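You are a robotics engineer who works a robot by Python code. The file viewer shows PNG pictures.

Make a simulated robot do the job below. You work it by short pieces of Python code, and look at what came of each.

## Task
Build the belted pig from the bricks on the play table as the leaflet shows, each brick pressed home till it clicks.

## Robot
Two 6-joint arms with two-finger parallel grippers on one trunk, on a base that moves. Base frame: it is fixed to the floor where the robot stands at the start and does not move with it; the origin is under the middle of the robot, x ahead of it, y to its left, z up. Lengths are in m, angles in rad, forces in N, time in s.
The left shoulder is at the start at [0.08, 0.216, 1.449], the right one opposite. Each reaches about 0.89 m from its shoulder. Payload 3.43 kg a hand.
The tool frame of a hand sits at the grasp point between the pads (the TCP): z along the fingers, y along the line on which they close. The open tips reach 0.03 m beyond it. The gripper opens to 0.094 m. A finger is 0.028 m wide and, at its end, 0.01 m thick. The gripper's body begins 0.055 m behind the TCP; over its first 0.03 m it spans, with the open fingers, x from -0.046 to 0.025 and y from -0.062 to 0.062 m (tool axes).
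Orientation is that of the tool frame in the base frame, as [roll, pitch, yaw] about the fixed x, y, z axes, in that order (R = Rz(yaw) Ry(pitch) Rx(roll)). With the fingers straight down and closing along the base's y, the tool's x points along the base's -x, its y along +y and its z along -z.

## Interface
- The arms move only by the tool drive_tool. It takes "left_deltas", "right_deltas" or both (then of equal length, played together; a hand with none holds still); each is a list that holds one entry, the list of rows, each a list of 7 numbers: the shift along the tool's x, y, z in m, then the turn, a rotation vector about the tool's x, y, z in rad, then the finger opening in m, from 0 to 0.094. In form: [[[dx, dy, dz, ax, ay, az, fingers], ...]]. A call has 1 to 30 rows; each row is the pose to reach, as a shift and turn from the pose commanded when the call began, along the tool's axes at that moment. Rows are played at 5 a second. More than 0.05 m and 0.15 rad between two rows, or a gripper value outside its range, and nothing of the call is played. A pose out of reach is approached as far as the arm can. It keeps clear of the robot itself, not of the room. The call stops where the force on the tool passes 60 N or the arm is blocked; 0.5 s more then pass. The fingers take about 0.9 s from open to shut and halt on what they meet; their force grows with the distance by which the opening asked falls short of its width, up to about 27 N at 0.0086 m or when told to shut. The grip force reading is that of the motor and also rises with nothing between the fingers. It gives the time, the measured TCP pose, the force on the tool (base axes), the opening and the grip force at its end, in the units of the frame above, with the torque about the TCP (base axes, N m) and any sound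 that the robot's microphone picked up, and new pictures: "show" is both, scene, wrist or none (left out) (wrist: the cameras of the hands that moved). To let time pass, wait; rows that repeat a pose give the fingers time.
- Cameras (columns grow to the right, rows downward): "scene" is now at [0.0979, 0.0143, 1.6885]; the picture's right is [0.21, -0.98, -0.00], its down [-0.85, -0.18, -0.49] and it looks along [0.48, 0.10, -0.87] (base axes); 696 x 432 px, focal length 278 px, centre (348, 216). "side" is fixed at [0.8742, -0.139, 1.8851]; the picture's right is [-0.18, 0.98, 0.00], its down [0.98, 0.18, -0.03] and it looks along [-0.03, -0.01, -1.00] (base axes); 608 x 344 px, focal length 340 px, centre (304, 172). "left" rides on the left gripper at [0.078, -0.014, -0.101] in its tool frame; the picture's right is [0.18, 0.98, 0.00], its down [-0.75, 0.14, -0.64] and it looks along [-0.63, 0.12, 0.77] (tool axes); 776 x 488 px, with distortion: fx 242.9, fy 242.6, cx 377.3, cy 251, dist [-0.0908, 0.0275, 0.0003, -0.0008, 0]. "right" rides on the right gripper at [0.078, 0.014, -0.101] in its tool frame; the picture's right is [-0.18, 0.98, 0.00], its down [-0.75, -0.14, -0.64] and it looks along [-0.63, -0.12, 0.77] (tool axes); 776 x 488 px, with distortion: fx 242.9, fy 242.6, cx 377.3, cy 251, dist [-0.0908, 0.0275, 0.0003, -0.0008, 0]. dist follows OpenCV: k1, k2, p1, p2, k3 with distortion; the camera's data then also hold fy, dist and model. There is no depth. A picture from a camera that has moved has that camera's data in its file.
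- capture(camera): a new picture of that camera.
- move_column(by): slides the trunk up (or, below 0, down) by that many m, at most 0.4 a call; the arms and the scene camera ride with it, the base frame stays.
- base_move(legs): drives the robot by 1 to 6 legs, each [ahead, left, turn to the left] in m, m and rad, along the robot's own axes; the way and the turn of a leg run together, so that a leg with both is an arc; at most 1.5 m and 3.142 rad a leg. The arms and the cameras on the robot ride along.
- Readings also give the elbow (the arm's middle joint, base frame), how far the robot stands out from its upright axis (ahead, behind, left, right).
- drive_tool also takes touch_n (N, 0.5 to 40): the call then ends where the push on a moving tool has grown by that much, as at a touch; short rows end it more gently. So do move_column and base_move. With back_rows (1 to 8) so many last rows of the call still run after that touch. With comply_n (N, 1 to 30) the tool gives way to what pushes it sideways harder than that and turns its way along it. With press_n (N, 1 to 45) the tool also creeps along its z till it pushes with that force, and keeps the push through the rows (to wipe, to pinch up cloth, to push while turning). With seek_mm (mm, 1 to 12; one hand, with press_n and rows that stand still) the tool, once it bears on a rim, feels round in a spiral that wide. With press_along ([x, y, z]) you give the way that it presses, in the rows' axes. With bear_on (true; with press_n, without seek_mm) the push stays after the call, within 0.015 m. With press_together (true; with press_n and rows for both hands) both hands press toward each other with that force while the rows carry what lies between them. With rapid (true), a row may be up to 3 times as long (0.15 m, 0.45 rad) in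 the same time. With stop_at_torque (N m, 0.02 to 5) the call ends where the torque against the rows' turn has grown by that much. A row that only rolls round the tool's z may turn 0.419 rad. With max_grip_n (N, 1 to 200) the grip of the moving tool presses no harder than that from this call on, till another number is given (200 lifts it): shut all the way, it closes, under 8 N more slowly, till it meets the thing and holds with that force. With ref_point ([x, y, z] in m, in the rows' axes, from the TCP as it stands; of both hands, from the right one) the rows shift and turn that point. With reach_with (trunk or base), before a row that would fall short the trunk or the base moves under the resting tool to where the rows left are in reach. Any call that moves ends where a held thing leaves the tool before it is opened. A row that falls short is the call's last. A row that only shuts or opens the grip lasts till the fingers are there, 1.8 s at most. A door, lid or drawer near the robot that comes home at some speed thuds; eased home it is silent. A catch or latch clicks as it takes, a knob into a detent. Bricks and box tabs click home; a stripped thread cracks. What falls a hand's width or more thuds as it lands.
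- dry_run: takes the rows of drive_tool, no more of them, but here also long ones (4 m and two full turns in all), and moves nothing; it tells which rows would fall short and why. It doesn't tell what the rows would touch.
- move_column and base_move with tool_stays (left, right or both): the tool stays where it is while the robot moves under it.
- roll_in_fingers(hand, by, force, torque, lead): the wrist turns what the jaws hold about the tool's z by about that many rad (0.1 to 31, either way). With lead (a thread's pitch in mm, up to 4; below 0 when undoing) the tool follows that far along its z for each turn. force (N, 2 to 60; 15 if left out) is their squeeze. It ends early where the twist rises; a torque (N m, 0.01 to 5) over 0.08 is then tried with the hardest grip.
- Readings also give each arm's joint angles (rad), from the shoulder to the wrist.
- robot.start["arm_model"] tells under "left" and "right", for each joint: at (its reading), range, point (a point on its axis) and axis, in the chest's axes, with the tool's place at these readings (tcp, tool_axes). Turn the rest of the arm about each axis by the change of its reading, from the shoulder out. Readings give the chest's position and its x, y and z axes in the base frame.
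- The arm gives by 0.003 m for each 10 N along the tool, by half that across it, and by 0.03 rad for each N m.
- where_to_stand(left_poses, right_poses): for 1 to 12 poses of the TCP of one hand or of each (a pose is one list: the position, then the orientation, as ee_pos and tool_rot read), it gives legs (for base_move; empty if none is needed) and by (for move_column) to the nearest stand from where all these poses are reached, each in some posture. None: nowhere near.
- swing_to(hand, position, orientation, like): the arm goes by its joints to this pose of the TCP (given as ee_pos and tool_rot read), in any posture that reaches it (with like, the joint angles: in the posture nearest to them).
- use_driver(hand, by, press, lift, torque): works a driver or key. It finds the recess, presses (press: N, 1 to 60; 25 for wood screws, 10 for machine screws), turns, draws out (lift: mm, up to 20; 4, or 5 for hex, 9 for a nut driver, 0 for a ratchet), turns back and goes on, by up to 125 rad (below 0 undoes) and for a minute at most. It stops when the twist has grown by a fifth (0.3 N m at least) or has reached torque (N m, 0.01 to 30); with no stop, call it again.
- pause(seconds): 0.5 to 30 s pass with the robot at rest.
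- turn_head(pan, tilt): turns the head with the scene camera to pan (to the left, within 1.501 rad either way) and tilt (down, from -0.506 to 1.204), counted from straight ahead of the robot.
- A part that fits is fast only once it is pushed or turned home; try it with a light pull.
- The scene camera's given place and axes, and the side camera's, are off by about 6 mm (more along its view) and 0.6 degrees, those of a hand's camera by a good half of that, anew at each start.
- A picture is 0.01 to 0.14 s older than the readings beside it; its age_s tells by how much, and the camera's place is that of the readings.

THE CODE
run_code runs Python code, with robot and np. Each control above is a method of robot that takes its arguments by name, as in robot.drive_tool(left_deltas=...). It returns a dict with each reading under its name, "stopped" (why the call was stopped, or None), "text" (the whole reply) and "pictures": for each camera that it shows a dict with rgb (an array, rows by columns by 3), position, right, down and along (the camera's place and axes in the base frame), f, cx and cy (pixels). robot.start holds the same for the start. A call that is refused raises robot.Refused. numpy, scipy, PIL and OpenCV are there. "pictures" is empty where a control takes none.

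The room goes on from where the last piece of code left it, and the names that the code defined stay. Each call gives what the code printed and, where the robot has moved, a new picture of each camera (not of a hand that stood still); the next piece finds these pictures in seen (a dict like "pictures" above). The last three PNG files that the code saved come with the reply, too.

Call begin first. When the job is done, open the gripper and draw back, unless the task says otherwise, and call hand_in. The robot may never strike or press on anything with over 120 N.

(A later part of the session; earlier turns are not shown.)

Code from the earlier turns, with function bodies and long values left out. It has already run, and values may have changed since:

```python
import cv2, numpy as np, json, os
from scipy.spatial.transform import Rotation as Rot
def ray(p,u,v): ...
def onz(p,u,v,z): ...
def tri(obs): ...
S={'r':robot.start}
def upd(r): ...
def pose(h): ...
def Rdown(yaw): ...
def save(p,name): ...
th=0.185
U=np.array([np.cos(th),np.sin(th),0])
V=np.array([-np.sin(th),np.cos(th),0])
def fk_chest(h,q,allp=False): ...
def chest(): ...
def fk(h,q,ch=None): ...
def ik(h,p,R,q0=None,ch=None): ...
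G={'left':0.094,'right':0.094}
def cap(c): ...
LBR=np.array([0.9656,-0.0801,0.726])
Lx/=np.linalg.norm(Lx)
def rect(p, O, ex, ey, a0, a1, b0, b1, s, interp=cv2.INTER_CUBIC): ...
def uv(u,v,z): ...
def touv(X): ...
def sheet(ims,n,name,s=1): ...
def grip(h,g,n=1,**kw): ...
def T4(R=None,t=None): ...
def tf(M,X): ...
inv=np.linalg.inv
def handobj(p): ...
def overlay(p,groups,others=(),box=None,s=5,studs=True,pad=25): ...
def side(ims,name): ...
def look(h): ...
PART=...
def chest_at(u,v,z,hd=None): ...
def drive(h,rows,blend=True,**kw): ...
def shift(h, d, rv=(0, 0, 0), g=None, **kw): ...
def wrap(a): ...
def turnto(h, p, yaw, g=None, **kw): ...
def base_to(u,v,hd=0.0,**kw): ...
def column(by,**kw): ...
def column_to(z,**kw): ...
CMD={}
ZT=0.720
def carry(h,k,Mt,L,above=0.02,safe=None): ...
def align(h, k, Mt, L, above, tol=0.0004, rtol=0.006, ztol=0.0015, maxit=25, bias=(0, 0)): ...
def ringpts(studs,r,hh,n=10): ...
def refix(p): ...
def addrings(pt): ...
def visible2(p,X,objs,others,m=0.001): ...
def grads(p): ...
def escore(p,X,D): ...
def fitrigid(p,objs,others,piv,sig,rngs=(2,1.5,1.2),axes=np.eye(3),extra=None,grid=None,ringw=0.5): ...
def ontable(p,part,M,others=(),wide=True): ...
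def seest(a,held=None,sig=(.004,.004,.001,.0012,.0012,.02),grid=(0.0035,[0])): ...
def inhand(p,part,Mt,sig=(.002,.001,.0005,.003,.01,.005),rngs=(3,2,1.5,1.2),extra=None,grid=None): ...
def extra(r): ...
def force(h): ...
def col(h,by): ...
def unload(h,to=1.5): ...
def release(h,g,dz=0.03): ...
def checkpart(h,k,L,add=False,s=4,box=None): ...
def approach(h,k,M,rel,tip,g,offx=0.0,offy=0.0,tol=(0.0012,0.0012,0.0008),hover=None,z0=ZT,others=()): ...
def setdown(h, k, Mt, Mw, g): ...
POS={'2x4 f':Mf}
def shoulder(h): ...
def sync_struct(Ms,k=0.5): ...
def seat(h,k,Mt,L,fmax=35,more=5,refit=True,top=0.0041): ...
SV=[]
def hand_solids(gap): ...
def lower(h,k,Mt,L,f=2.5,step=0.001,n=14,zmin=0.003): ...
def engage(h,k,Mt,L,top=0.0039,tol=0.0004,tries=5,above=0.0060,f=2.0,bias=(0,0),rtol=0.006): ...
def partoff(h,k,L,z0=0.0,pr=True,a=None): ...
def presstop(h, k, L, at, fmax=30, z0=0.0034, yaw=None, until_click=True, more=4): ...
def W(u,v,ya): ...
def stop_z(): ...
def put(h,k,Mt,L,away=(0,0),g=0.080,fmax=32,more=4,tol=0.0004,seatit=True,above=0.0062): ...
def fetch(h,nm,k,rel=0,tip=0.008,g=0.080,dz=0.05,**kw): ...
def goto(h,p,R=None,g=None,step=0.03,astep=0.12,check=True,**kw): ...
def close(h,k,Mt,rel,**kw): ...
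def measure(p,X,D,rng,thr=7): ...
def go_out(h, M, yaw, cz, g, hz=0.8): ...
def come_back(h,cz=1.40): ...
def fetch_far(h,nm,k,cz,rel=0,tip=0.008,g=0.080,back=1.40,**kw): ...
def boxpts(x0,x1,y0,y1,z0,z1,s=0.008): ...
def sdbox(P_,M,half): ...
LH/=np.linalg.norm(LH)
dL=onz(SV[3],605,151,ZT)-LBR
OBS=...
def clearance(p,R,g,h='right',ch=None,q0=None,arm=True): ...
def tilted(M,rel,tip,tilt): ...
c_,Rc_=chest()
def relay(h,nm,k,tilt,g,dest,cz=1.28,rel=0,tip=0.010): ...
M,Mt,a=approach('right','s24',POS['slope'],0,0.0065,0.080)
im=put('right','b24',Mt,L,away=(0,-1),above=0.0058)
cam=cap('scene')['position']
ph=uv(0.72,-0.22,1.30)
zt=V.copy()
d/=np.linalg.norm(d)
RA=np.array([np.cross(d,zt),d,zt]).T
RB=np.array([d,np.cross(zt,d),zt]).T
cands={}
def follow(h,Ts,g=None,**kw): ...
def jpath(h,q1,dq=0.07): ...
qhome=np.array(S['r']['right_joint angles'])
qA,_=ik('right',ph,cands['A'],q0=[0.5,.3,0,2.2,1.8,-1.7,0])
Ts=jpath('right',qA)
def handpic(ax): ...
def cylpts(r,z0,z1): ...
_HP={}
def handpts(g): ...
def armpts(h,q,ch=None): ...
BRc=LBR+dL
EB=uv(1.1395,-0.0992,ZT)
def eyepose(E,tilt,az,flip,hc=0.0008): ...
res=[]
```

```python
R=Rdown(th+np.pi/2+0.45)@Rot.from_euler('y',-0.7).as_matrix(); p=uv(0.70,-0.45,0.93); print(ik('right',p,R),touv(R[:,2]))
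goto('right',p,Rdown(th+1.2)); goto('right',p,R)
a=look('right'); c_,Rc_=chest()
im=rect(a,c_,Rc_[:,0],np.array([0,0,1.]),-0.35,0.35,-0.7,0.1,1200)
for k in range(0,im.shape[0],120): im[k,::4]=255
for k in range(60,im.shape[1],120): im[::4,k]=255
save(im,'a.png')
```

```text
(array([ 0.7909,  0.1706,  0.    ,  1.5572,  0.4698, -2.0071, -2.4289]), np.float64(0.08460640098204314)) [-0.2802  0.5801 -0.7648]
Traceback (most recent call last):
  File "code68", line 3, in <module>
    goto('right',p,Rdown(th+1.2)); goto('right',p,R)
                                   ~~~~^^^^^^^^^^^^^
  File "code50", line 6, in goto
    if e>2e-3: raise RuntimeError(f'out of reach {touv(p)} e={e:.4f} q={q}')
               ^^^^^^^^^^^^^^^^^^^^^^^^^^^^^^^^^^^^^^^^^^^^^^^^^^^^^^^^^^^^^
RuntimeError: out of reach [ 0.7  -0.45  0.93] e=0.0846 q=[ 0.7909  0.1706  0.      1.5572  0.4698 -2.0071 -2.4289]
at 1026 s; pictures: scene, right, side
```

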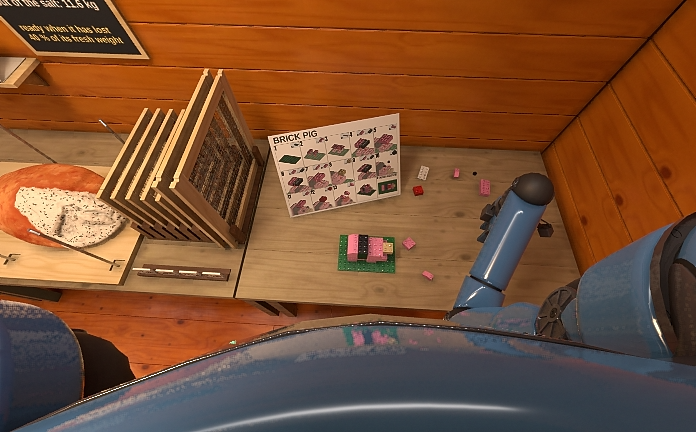

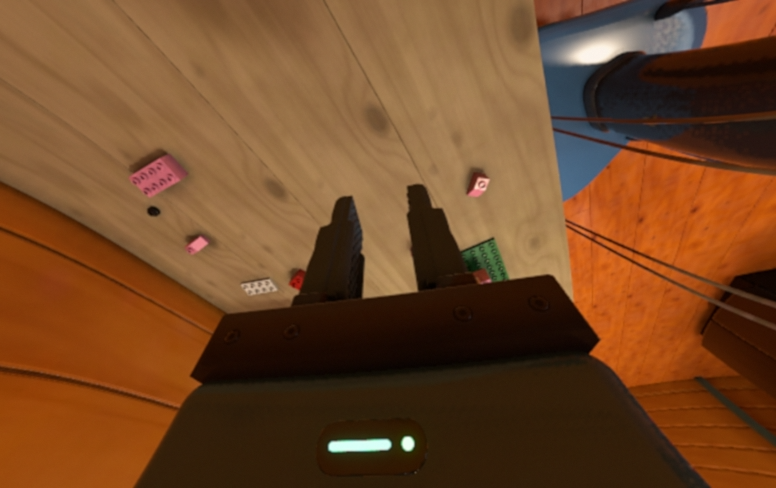

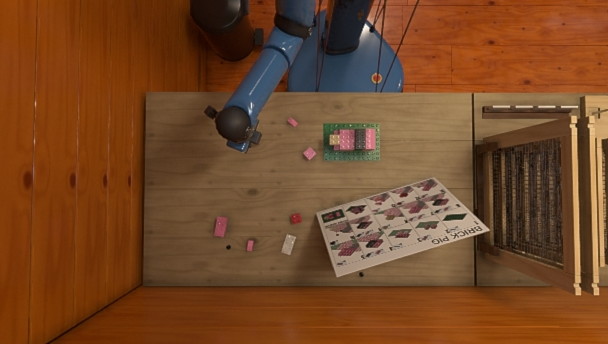

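```python
R=Rdown(th+1.45)@Rot.from_euler('y',-1.15).as_matrix(); p=uv(0.74,-0.30,1.02); q,e=ik('right',p,R,q0=[.5,.3,0,1.7,1.2,-1.7,-1.5]); print(q,e,touv(R[:,2]))
assert e<1e-3
Ts=jpath('right',q); print([touv(t[:3,3]) for t in Ts[::5]]); follow('right',Ts)
a=look('right'); c_,Rc_=chest()
im=rect(a,c_,Rc_[:,0],np.array([0,0,1.]),-0.35,0.35,-0.7,0.1,1200)
for k in range(0,im.shape[0],120): im[k,::4]=255
for k in range(60,im.shape[1],120): im[::4,k]=255
save(im,'a.png')
```

```text
[ 0.6678  0.0699  0.      1.8235  1.2545 -2.0071 -1.408 ] 0.008734996178057433 [ 0.11    0.9061 -0.4085]
Traceback (most recent call last):
  File "code69", line 3, in <module>
    assert e<1e-3
           ^^^^^^
AssertionError
at 1026 s; pictures: none, as the robot has not moved
```

```python
q=np.array([0.6,0.1,0,1.8,1.3,-1.85,-1.4])
Ts=jpath('right',q); print([touv(t[:3,3]) for t in Ts[::5]]); follow('right',Ts)
a=look('right'); c_,Rc_=chest()
im=rect(a,c_,Rc_[:,0],np.array([0,0,1.]),-0.35,0.35,-0.7,0.1,1200)
for k in range(0,im.shape[0],120): im[k,::4]=255
for k in range(60,im.shape[1],120): im[::4,k]=255
save(im,'a.png'); print(touv(a['position']),touv(c_))
```

```text
[array([ 0.7077, -0.4399,  0.9279]), array([ 0.7408, -0.3851,  0.9342]), array([ 0.7643, -0.3335,  0.9605]), array([ 0.7777, -0.2926,  1.004 ])]
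[ 0.7485 -0.3902  0.996 ] [ 0.2713 -0.0994  1.3936]
at 1030 s; pictures: scene, right, side, a.png
```

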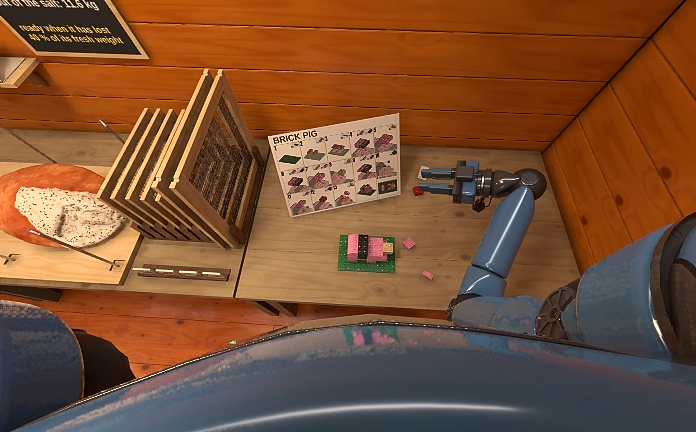

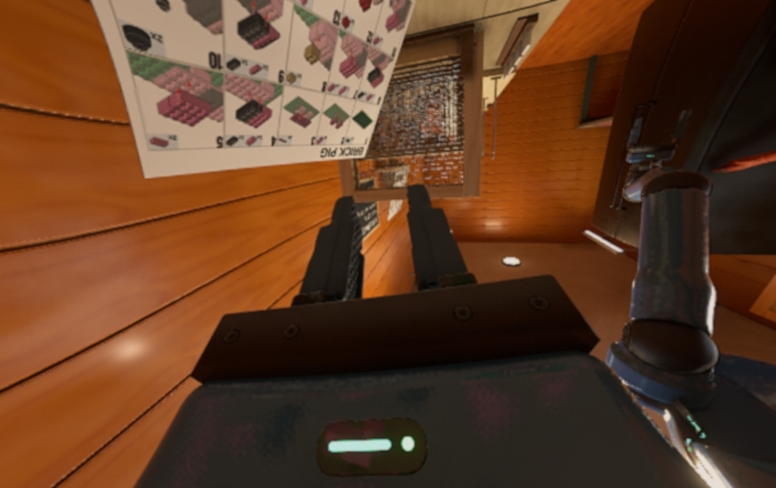

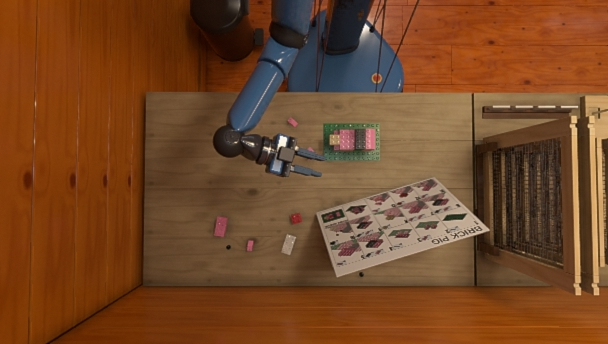

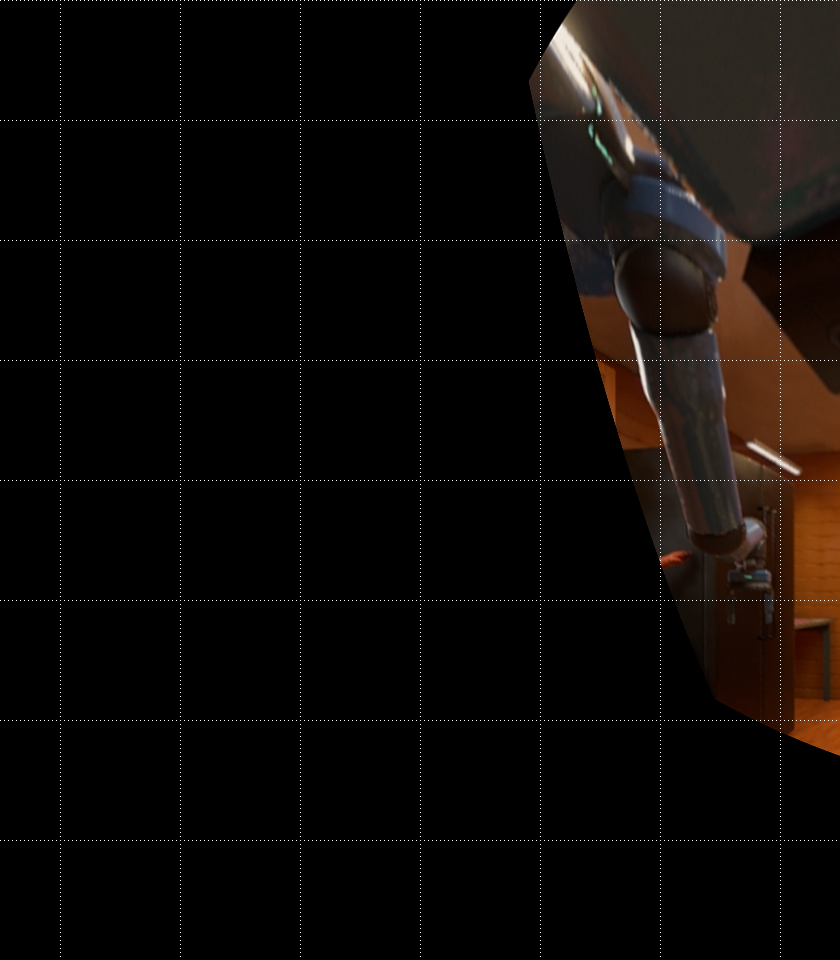

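```python
follow('right',jpath('right',qhome)); goto('right',uv(0.72,-0.42,0.90),Rdown(th))
r=base_to(0.27,-0.19,hd=0.165,touch_n=10); r=base_to(0.385,-0.19,hd=0.165,touch_n=10)
print(touv(CMD['right'][:3,3]),touv(shoulder('right')))
c_,Rc_=chest(); CH=lambda cz:(np.r_[c_[:2],cz],Rc_)
Q0=[0,.8,0,.7,1,-1.1,1.7]
for back,up in ((0.30,0.10),(0.22,0.07),(0.15,0.05),(0.1,0.03),(0.05,0.02),(0,0.01),(0,0)):
    p,R=eyepose(EB,np.radians(59),np.radians(19),1); p=p-back*(V*0.98+U*0.2)+[0,0,up]
    print(back,touv(p),clearance(p,R,0.026,ch=CH(1.17),q0=Q0))
```

```text
base [ 0.2745 -0.184 ] 0.163 None
base [ 0.3875 -0.1951] 0.163 None
[ 0.8321 -0.5092  0.8994] [ 0.4963 -0.3904  1.3928]
0.3 [ 1.0735 -0.4107  0.8483] ([(70, 'wall', 'body'), (74, 'wall', 'fingers'), (78, 'wall', 'cam'), (115, 'table', 'upper')], array([ 0.5078,  0.6101,  0.    ,  1.2618,  1.0529, -1.735 ,  1.8254]), np.float64(0.0))
0.22 [ 1.0895 -0.3323  0.8183] ([(54, 'wall', 'body'), (58, 'wall', 'fingers'), (62, 'wall', 'cam'), (88, 'table', 'body')], array([ 0.3624,  0.5777,  0.    ,  1.2233,  1.0156, -1.5782,  1.8364]), np.float64(0.0))
0.15 [ 1.1035 -0.2637  0.7983] ([(40, 'wall', 'body'), (44, 'wall', 'fingers'), (48, 'wall', 'cam'), (59, 'foot', 'fingers')], array([ 0.235 ,  0.5878,  0.    ,  1.1433,  0.9903, -1.4353,  1.8447]), np.float64(0.0))
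0.1 [ 1.1135 -0.2147  0.7783] ([(24, 'foot', 'fingers'), (30, 'wall', 'body'), (34, 'wall', 'fingers'), (38, 'wall', 'cam')], array([ 0.1463,  0.6188,  0.    ,  1.0269,  0.9844, -1.3147,  1.8215]), np.float64(0.0))
0.05 [ 1.1235 -0.1657  0.7683] ([(15, 'foot', 'fingers'), (20, 'wall', 'body'), (24, 'wall', 'fingers'), (27, 'fin', 'fingers')], array([ 0.061 ,  0.6741,  0.    ,  0.8972,  0.986 , -1.2025,  1.806 ]), np.float64(0.0))
0 [ 1.1335 -0.1167  0.7583] ([(6, 'fin', 'body'), (10, 'wall', 'body'), (14, 'wall', 'fingers'), (15, 'fin', 'fingers')], array([-0.02  ,  0.7661,  0.    ,  0.6955,  1.0128, -1.0751,  1.7527]), np.float64(0.0))
0 [ 1.1335 -0.1167  0.7483] ([(6, 'fin', 'body'), (10, 'wall', 'body'), (11, 'foot', 'body'), (13, 'foot', 'fingers')], array([-0.02  ,  0.7817,  0.    ,  0.6336,  1.0348, -1.051 ,  1.7075]), np.float64(0.0))
at 1042 s; pictures: scene, right, left, side
```

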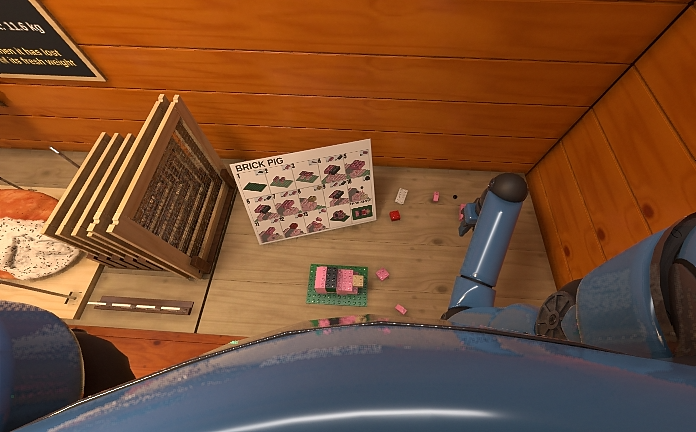

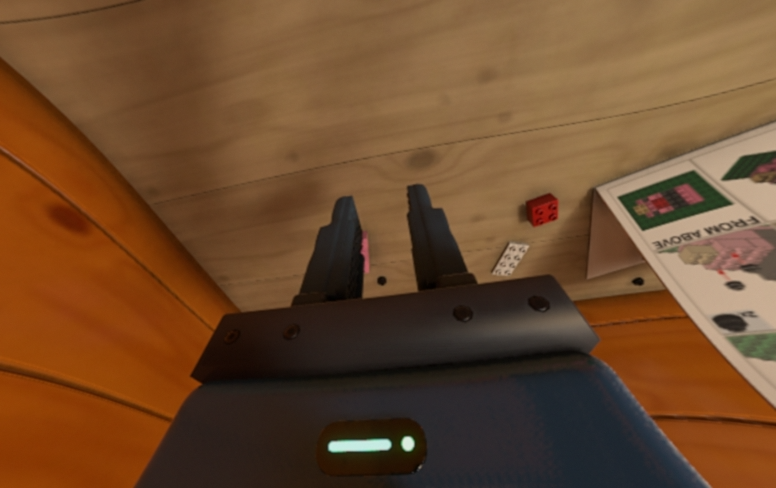

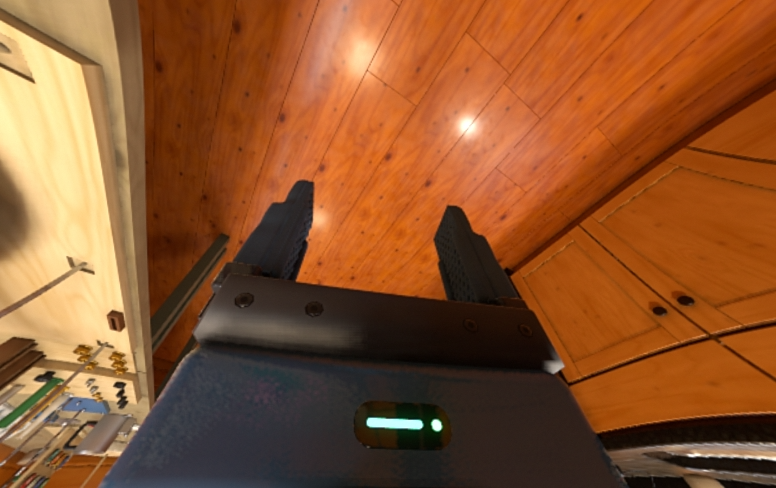

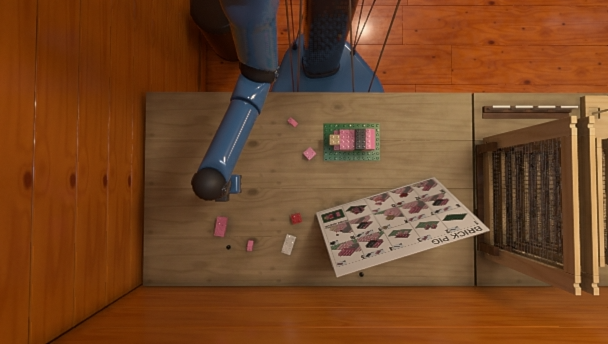

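```python
q=np.array([0.5078,0.6101,0,1.2618,1.0529,-1.735,1.8254]); Ts=jpath('right',q)
print(min(clearance(t[:3,3],t[:3,:3],0.026,arm=False)[0][0] for t in Ts), [touv(t[:3,3]) for t in Ts[::9]])
follow('right',Ts,g=0.03)
column_to(1.17,touch_n=8)
EV=[]
for back,up in ((0.30,0.10),(0.22,0.07),(0.15,0.06)):
    p,R=eyepose(EB,np.radians(59),np.radians(19),1); p=p-back*(V*0.98+U*0.2)+[0,0,up]
    goto('right',p,R,step=0.015,touch_n=5); EV.append(look('right'))
sheet([p['rgb'][:330] for p in EV],2,'a.png')
```

```text
(70, 'wall', 'body') [array([ 0.8389, -0.5068,  0.8994]), array([ 0.8989, -0.4831,  0.911 ]), array([ 0.9544, -0.4594,  0.9371]), array([ 1.0044, -0.4376,  0.9771]), array([ 1.0481, -0.4196,  1.0297])]
chest 1.17 None
at 1074 s; pictures: scene, right, left, side, a.png
```

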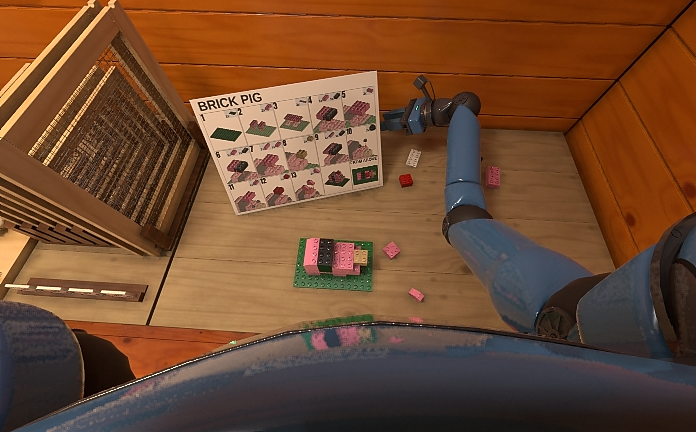

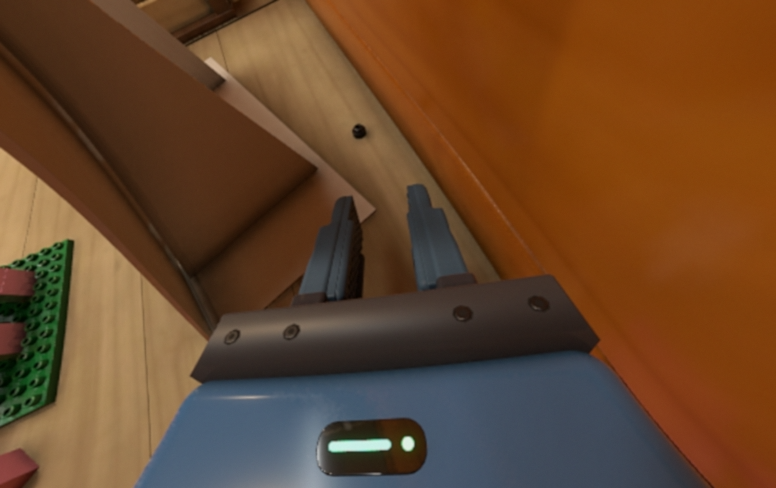

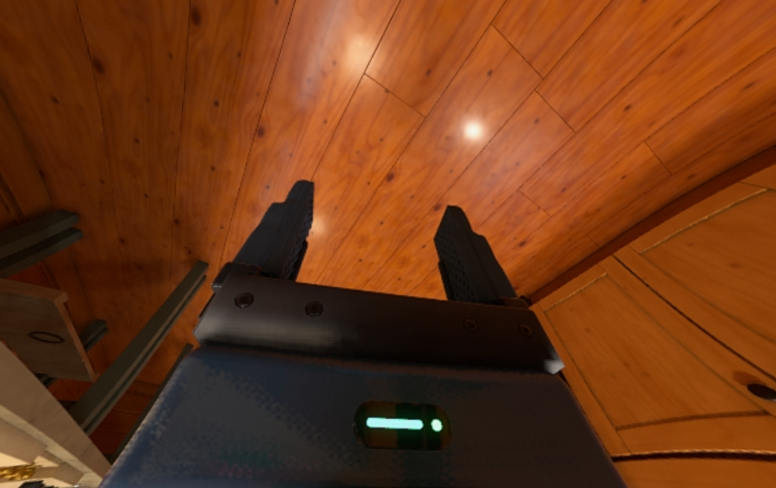

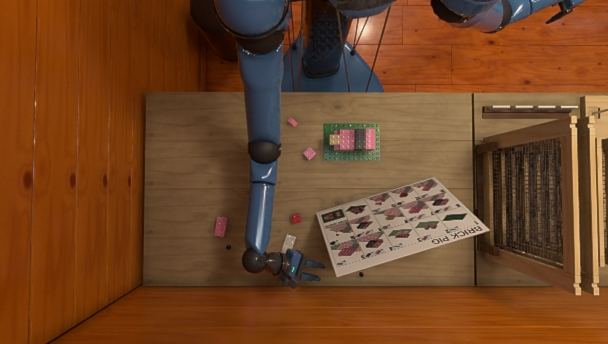

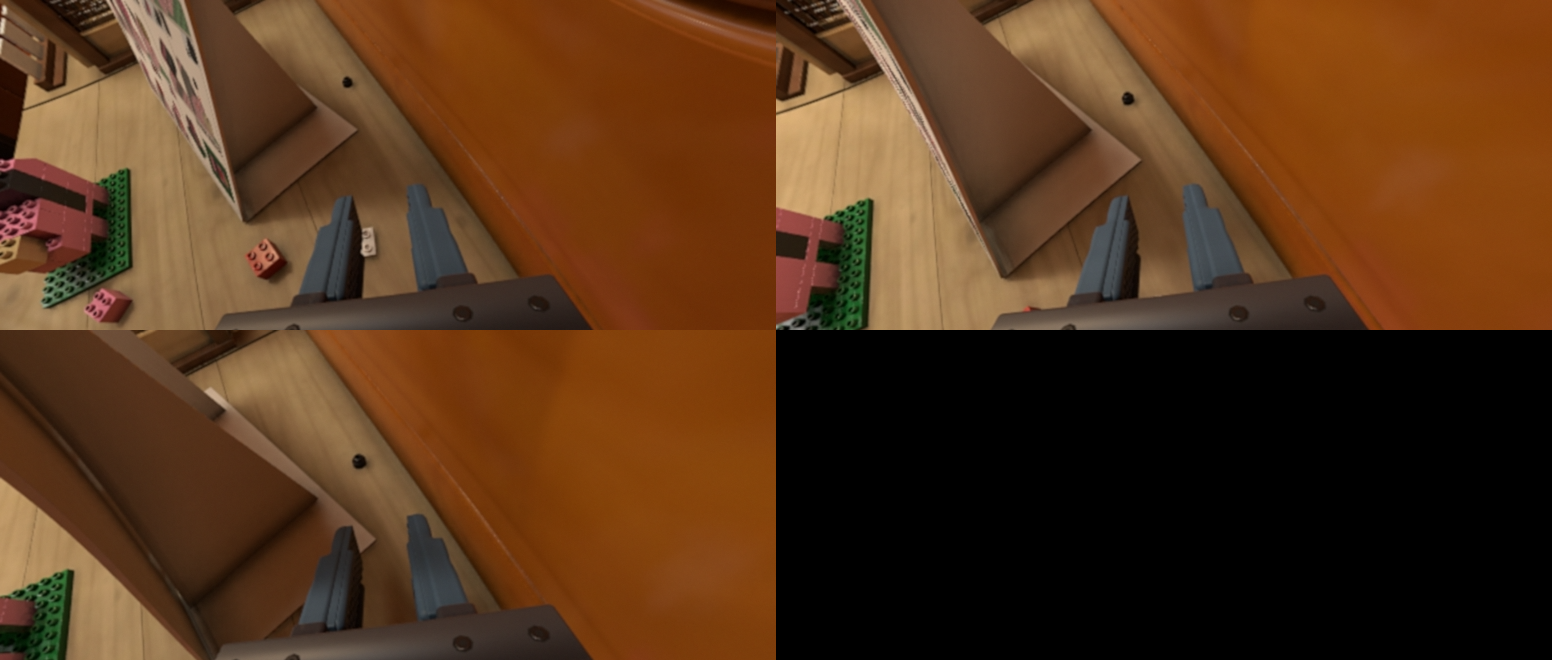

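```python
X1,e=tri([(EV[0],316,108),(EV[1],314,128),(EV[2],317,168),(SV[2],727,142)]); print('fin corner',touv(X1),e)
X2,e=tri([(EV[0],357,130),(EV[1],364,160),(EV[2],375,210),(SV[2],596,199)]); print('foot corner',touv(X2),e)
for p,(u_,v_) in ((EV[2],(110,0)),(EV[2],(215,88)),(EV[1],(172,0)),(EV[0],(222,0))):
    o,r_=ray(p,u_,v_); X=o+r_*((X1-o)@Lx)/(r_@Lx); print('fin edge depth,z',(X-BRc)@LH,X[2], 'along',(X-BRc)@Lx)
ims=[]
for p in EV:
    M,i=ontable(p,PART['eye'],T4(None,EB),wide=False); print(touv(M[:3,3]),i['n'],i['inl']); ims.append(overlay(p,[([(PART['eye'],M)],(0,255,255))],s=10,pad=15))
print('wall foot',[touv(onz(EV[2],*x,ZT)) for x in ((307,0),(400,135),(500,280))])
side(ims,'a.png')
```

```text
fin corner [ 1.0794 -0.1254  0.7273] [array([-0.3, -1.6]), array([0.7, 1.3]), array([0.2, 0.4]), array([ 1.3, -1. ])]
foot corner [ 1.1128 -0.1998  0.7256] [array([-0.8, -0.9]), array([0.2, 0.1]), array([ 0.3, -0.4]), array([-2. , -0.5])]
fin edge depth,z 0.13996927306041831 0.882979912664721 along -0.07122720961332929
fin edge depth,z 0.15009403220439912 0.838488150321101 along -0.07122720961332926
fin edge depth,z 0.1337556589487061 0.8702985317948183 along -0.07122720961332933
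fin edge depth,z 0.13966707434558906 0.8675824816212924 along -0.07122720961332923
[ 1.1387 -0.101   0.72  ] 31 0.9032258064516129
[ 1.1382 -0.0996  0.72  ] 33 0.8787878787878788
[ 1.1377 -0.1     0.72  ] 33 0.9393939393939394
wall foot [array([1.1799, 0.2322, 0.72  ]), array([ 1.1745, -0.1274,  0.72  ]), array([ 1.1761, -0.3053,  0.72  ])]
at 1074 s; pictures: a.png
```

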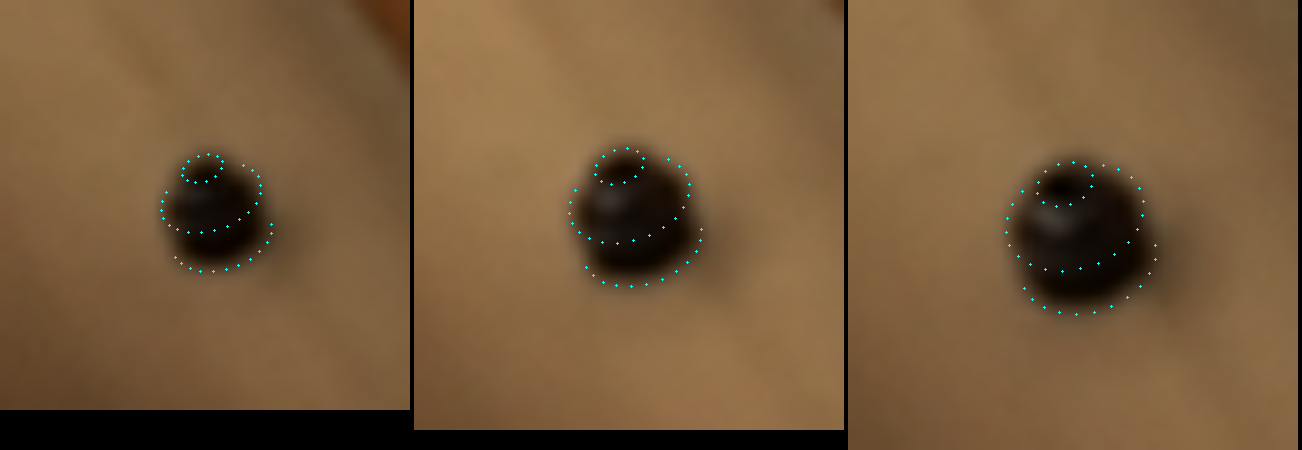

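```python
EB=uv(1.1380,-0.1000,ZT)
e1=-0.25*LH+np.array([0,0,1.]);e1/=np.linalg.norm(e1);e2=np.cross(e1,Lx); e2*=np.sign(e2@LH)
OBS['fin']=(T4(np.array([Lx,e2,e1]).T,X1-0.003*Lx-e2*0.038+e1*0.11),np.array([.004,.04,.125]))
OBS['foot']=(T4(np.array([Lx,LH,[0,0,1]]).T,np.r_[X2[:2],0.7225]-Lx*.211-LH*.097),np.array([.212,.099,.004]))
res=[]
for tilt in (46,50,53,56,59):
    for az in (18,22,26,30):
        p,R=eyepose(EB,np.radians(tilt),np.radians(az),1); cl,q,e=clearance(p,R,0.028,ch=CH(1.17),q0=Q0); res.append((cl[0][0],cl[1][0],tilt,az,cl,e))
res.sort(key=lambda r:(-r[0],-r[1]))
for r_ in res[:6]: print(r_)
_,_,tl,az,_,_=res[0]
for back,up in ((0.15,0.06),(0.1,0.04),(0.06,0.025),(0.03,0.02),(0.01,0.015),(0,0.008),(0,0)):
    p,R=eyepose(EB,np.radians(tl),np.radians(az),1); p=p-back*(V*0.99+U*0.12)+[0,0,up]
    print(back,touv(p),clearance(p,R,0.028,ch=CH(1.17),q0=Q0)[0])
```

```text
(9, 10, 59, 18, [(9, 'fin', 'body'), (10, 'wall', 'body'), (11, 'foot', 'body'), (15, 'wall', 'fingers')], np.float64(0.0))
(9, 9, 56, 18, [(9, 'fin', 'body'), (9, 'wall', 'body'), (14, 'wall', 'fingers'), (16, 'foot', 'body')], np.float64(0.0))
(8, 8, 53, 18, [(8, 'fin', 'body'), (8, 'wall', 'body'), (13, 'wall', 'cam'), (14, 'wall', 'fingers')], np.float64(0.0))
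(6, 8, 50, 18, [(6, 'wall', 'body'), (8, 'fin', 'body'), (10, 'wall', 'cam'), (13, 'board', 'fore')], np.float64(0.0))
(5, 11, 59, 22, [(5, 'fin', 'body'), (11, 'foot', 'body'), (14, 'wall', 'fingers'), (15, 'foot', 'fingers')], np.float64(0.0))
(5, 7, 50, 22, [(5, 'fin', 'body'), (7, 'board', 'fore'), (10, 'wall', 'body'), (12, 'wall', 'cam')], np.float64(0.0))
0.15 [ 1.1143 -0.2661  0.8083] [(28, 'wall', 'body'), (33, 'wall', 'fingers'), (36, 'wall', 'cam'), (64, 'foot', 'fingers')]
0.1 [ 1.1203 -0.2166  0.7883] [(22, 'wall', 'body'), (27, 'wall', 'fingers'), (30, 'wall', 'cam'), (34, 'foot', 'fingers')]
0.06 [ 1.1251 -0.177   0.7733] [(17, 'wall', 'body'), (21, 'foot', 'fingers'), (22, 'wall', 'fingers'), (26, 'wall', 'cam')]
0.03 [ 1.1287 -0.1473  0.7683] [(14, 'wall', 'body'), (18, 'wall', 'fingers'), (22, 'wall', 'cam'), (24, 'foot', 'fingers')]
0.01 [ 1.1311 -0.1275  0.7633] [(11, 'wall', 'body'), (16, 'fin', 'body'), (16, 'wall', 'fingers'), (20, 'wall', 'cam')]
0 [ 1.1323 -0.1176  0.7563] [(10, 'fin', 'body'), (10, 'wall', 'body'), (15, 'wall', 'fingers'), (18, 'wall', 'cam')]
0 [ 1.1323 -0.1176  0.7483] [(9, 'fin', 'body'), (10, 'wall', 'body'), (11, 'foot', 'body'), (15, 'wall', 'fingers')]
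at 1074 s; pictures: none, as the robot has not moved
```

```python
TL,AZ=np.radians(56),np.radians(19)
for back,up in ((0.1,0.04),(0.06,0.025),(0.03,0.02),(0.008,0.016)):
    p,R=eyepose(EB,TL,AZ,1); p=p-back*(V*0.99+U*0.12)+[0,0,up]
    r=goto('right',p,R,g=0.028,step=0.006,touch_n=3); assert not r['stopped']
    a=look('right'); M,i=ontable(a,PART['eye'],T4(None,EB),wide=False); print(touv(M[:3,3]),i['n'],round(i['inl'],2),r['right_wrist_force'],clearance(*pose('right'),0.028)[0][:3])
save(overlay(a,[([(PART['eye'],M)],(0,255,255))],[handobj(a)],s=6,pad=60),'a.png')
```

```text
[ 1.1396 -0.0989  0.72  ] 35 0.91 [-0.4, -0.5, 0.1] [(21, 'wall', 'body'), (25, 'wall', 'fingers'), (27, 'wall', 'cam')]
[ 1.1376 -0.0988  0.72  ] 36 0.94 [1.2, 0.1, -0.5] [(16, 'wall', 'body'), (20, 'wall', 'fingers'), (23, 'foot', 'fingers')]
[ 1.1412 -0.0999  0.72  ] 39 0.9 [0.1, -0.9, 0.1] [(13, 'wall', 'body'), (17, 'wall', 'fingers'), (19, 'wall', 'cam')]
[ 1.139  -0.1003  0.72  ] 37 0.86 [0.1, 0.7, -0.6] [(10, 'wall', 'body'), (14, 'wall', 'fingers'), (15, 'fin', 'body')]
at 1082 s; pictures: scene, right, side, a.png
```

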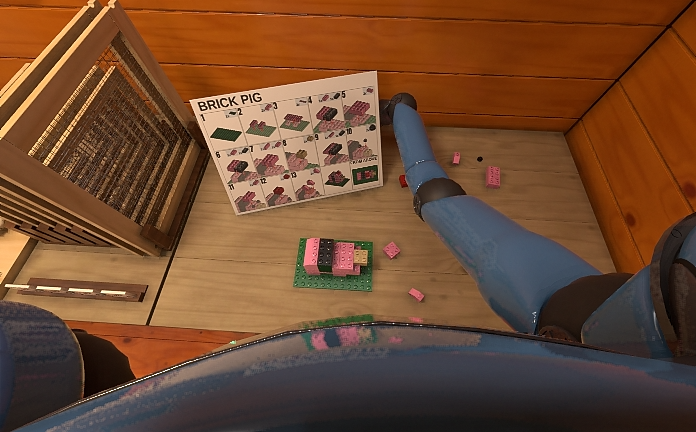

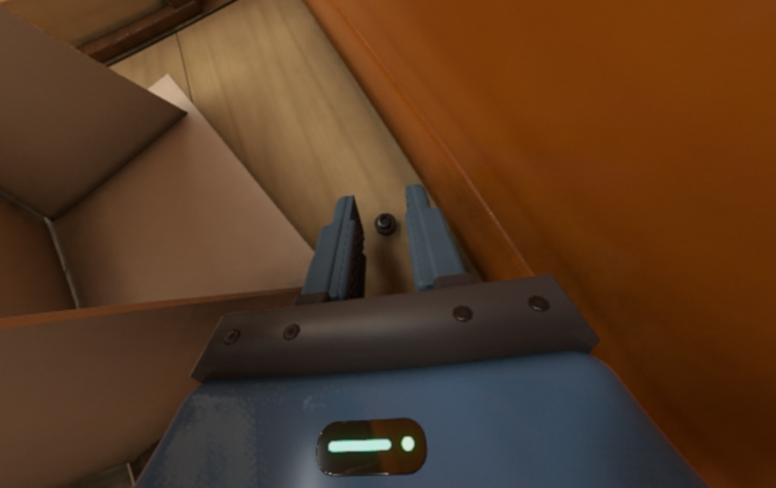

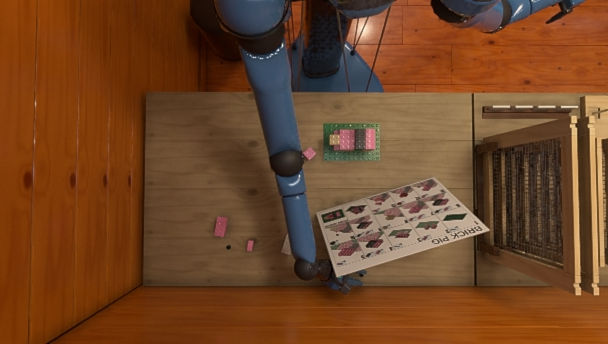

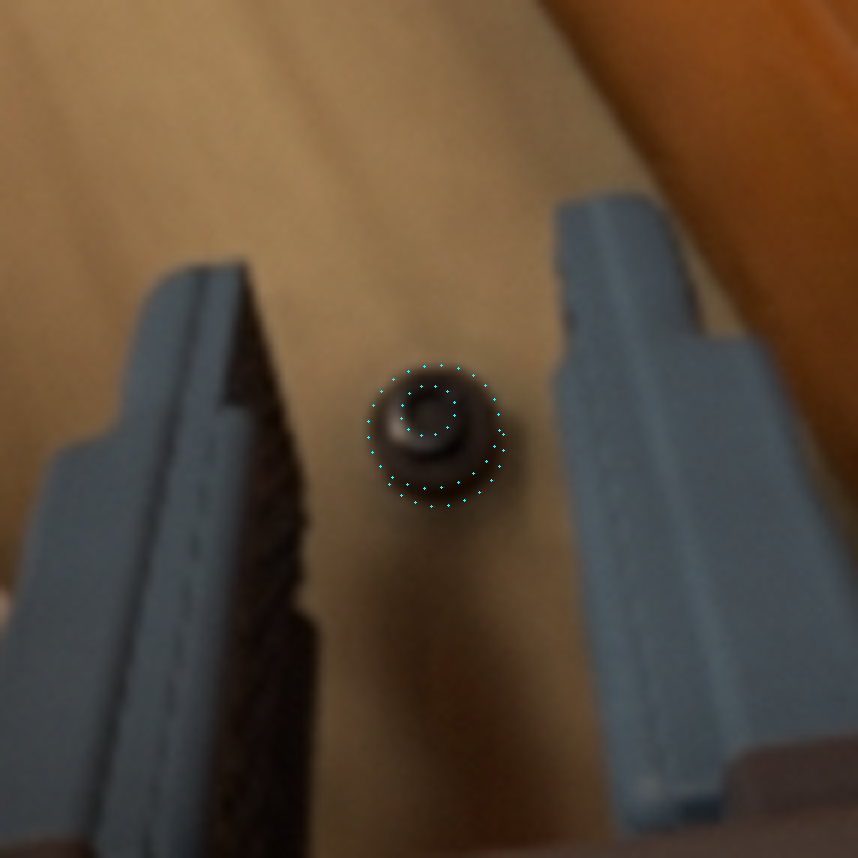

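```python
EB=uv(1.1393,-0.0995,ZT); dd=np.cos(AZ)*V+np.sin(AZ)*U
p,R=eyepose(EB+0.001*dd,TL,AZ,1)
r=goto('right',p+[0,0,0.008],R,step=0.004,touch_n=3); assert not r['stopped']
def cornerrel(a,M):
    c=tf(a['Tt'],[-0.014,0,0.03])-M[:3,3]; return np.array([c@dd,c@np.cross([0,0,1],dd),c[2]])*1000
a=look('right'); M,i=ontable(a,PART['eye'],T4(None,EB),wide=False); print(cornerrel(a,M),i['inl'])
r=goto('right',p-[0,0,0.003],R,step=0.001,touch_n=2.5); print(r['right_wrist_force'],r['right_ee_pos'])
a=look('right'); M,i=ontable(a,PART['eye'],T4(None,EB),wide=False); print(cornerrel(a,M),i['inl'],force('right'))
save(overlay(a,[([(PART['eye'],M)],(0,255,255))],[handobj(a)],s=6,pad=50),'a.png')
```

```text
[ 1.7275 -0.6171  9.3645] 0.8823529411764706
goto right stopped stopped in row 11 (right hand): the force on the tool changed by as much as was asked; the commanded pose now lies on the row's line, as far along as the tool got err [0.0012 0.0001 0.0028] 0.005
[-0.2, -0.1, 1.1] [1.137, 0.096, 0.749]
[ 1.2759 -1.7944 -0.1081] 0.8235294117647058 [-0.61  0.04  0.9 ]
at 1086 s; pictures: scene, right, side, a.png
```

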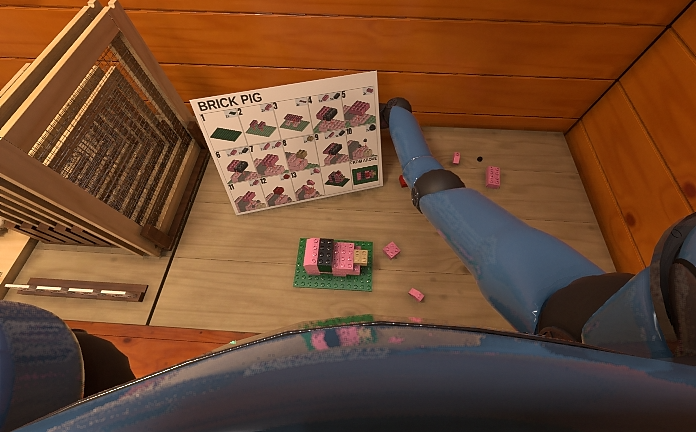

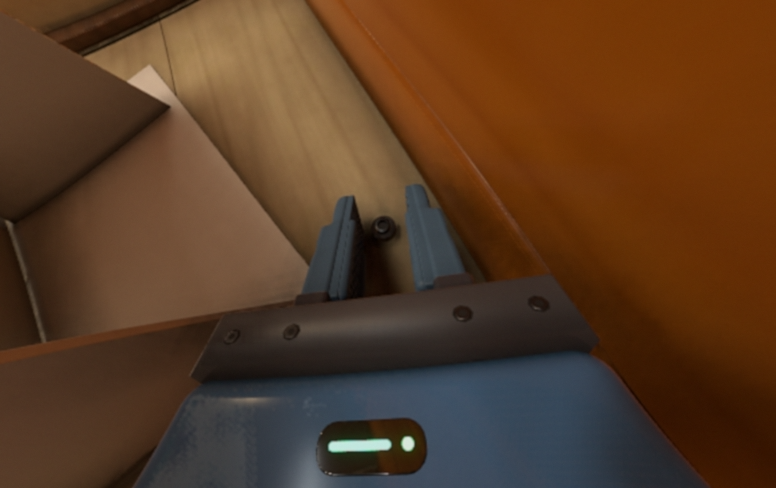

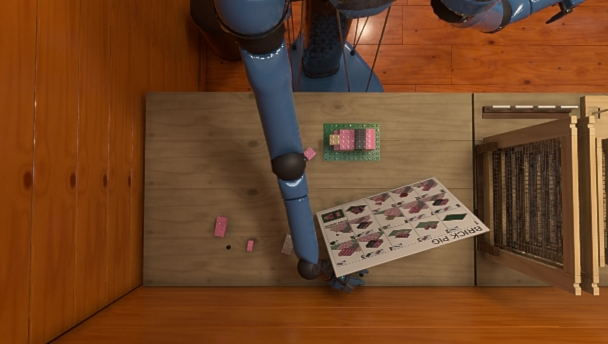

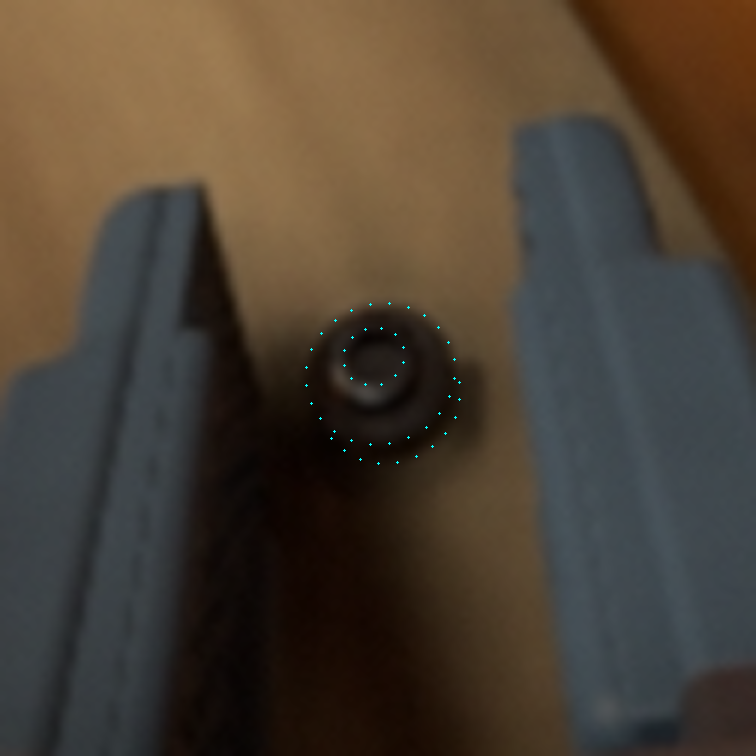

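```python
column(0.0005)
r=grip('right',0.0,max_grip_n=10); r=upd(robot.pause(seconds=0.5)); print(r['right_finger_gap'],r['right_grasp_force'],r['right_wrist_force'])
a=look('right'); assert r['right_finger_gap']>0.012
r=shift('right',[0,0,0.012],step=0.003,touch_n=4); print(r['right_finger_gap'])
b=look('right')
save(np.hstack([cv2.resize(p['rgb'][170:280,330:440],None,fx=7,fy=7,interpolation=cv2.INTER_CUBIC) for p in (a,b)]),'a.png')
```

```text
0.0154 8.4 [0.0, -0.3, 1.4]
0.0154
at 1091 s; pictures: scene, right, side, a.png
```

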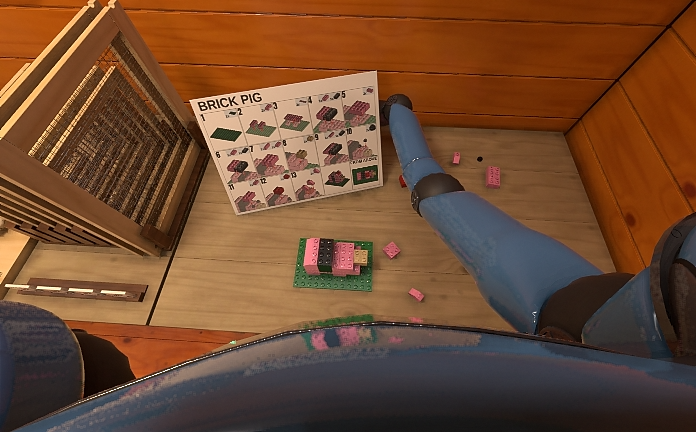

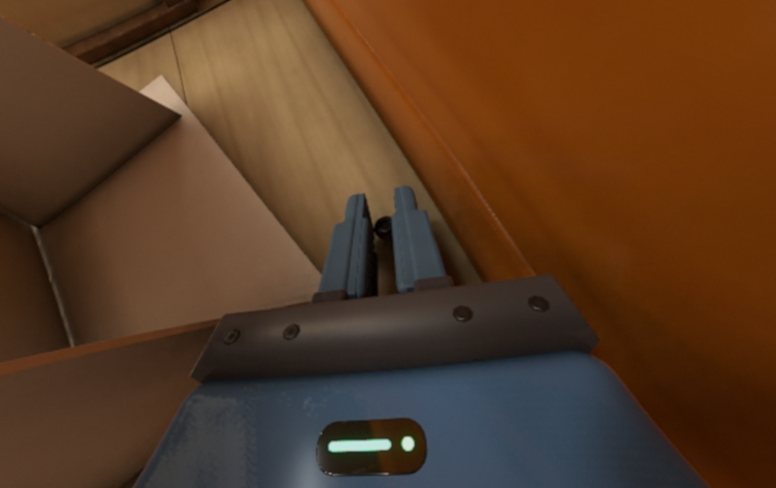

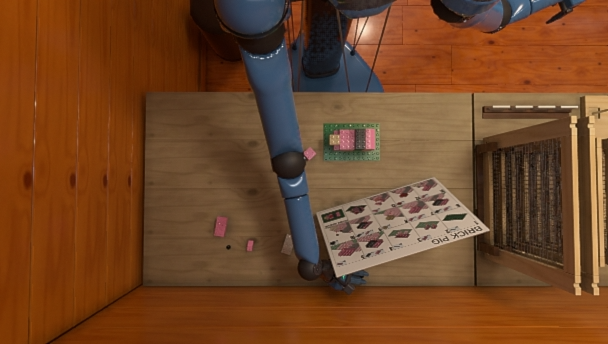

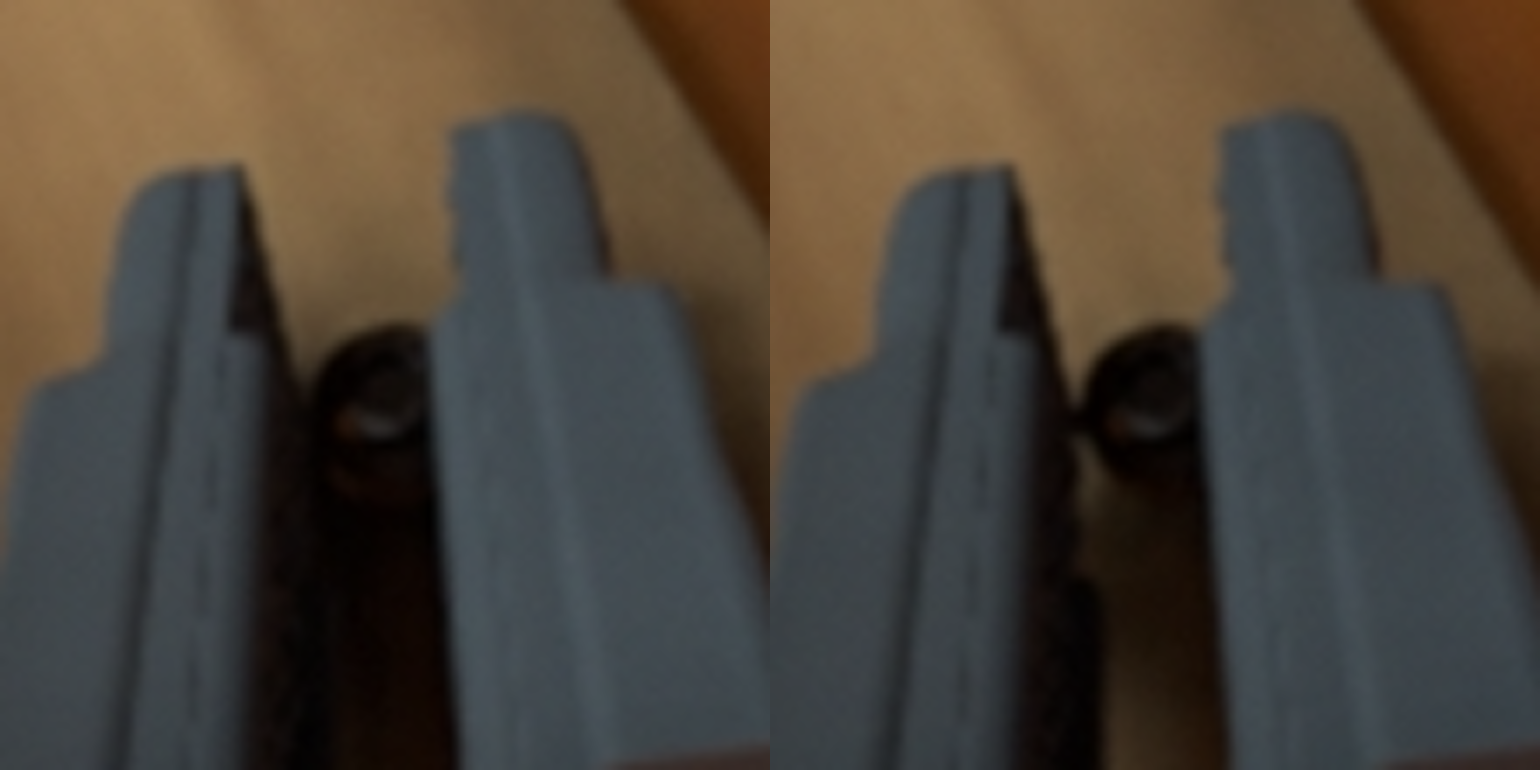

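```python
p0,R=eyepose(EB,TL,AZ,1)
for back,up in ((0.03,0.022),(0.06,0.028),(0.1,0.04),(0.15,0.06),(0.25,0.08)):
    r=goto('right',p0-back*(V*0.99+U*0.12)+[0,0,up],R,step=0.008,touch_n=4); assert not r['stopped']
column_to(1.28)
ED=uv(0.86,-0.40,ZT); p,R=eyepose(ED,TL,AZ,1); print(clearance(p,R,0.028,q0=Q0), clearance(p+[0,0,0.08],R,0.028,q0=Q0)[1:])
goto('right',p+[0,0,0.08],R,step=0.02); goto('right',p+[0,0,0.006],R,step=0.012)
r=goto('right',p-[0,0,0.005],R,step=0.001,touch_n=2.5); print(r['right_finger_gap'],r['right_wrist_force'])
grip('right',0.026); shift('right',[0,0,0.03],step=0.008)
a=look('right'); M,i=ontable(a,PART['eye'],T4(None,ED),wide=False); print(touv(M[:3,3]),i['inl']); POS['eye b']=T4(None,np.r_[M[:2,3],ZT])
save(overlay(a,[([(PART['eye'],M)],(0,255,255))],[handobj(a)],s=6,pad=50),'a.png')
```

```text
chest 1.2803 None
([(23, 'table', 'body'), (98, 'table', 'wrist'), (101, 'table', 'fore'), (121, 'table', 'cam')], array([ 0.7125,  0.0067,  0.    ,  1.5084,  0.9587, -1.7188,  1.4015]), np.float64(0.0)) (array([ 0.7125, -0.0034,  0.    ,  1.7708,  1.0055, -1.8594,  1.6163]), np.float64(0.0))
goto right stopped stopped in row 11 (right hand): the force on the tool changed by as much as was asked; the commanded pose now lies on the row's line, as far along as the tool got err [ 0.0007 -0.0012  0.0052] 0.006
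0.0154 [0.2, -0.6, 0.8]
[ 0.8608 -0.4023  0.72  ] 0.9302325581395349
at 1114 s; pictures: scene, right, left, side, a.png
```

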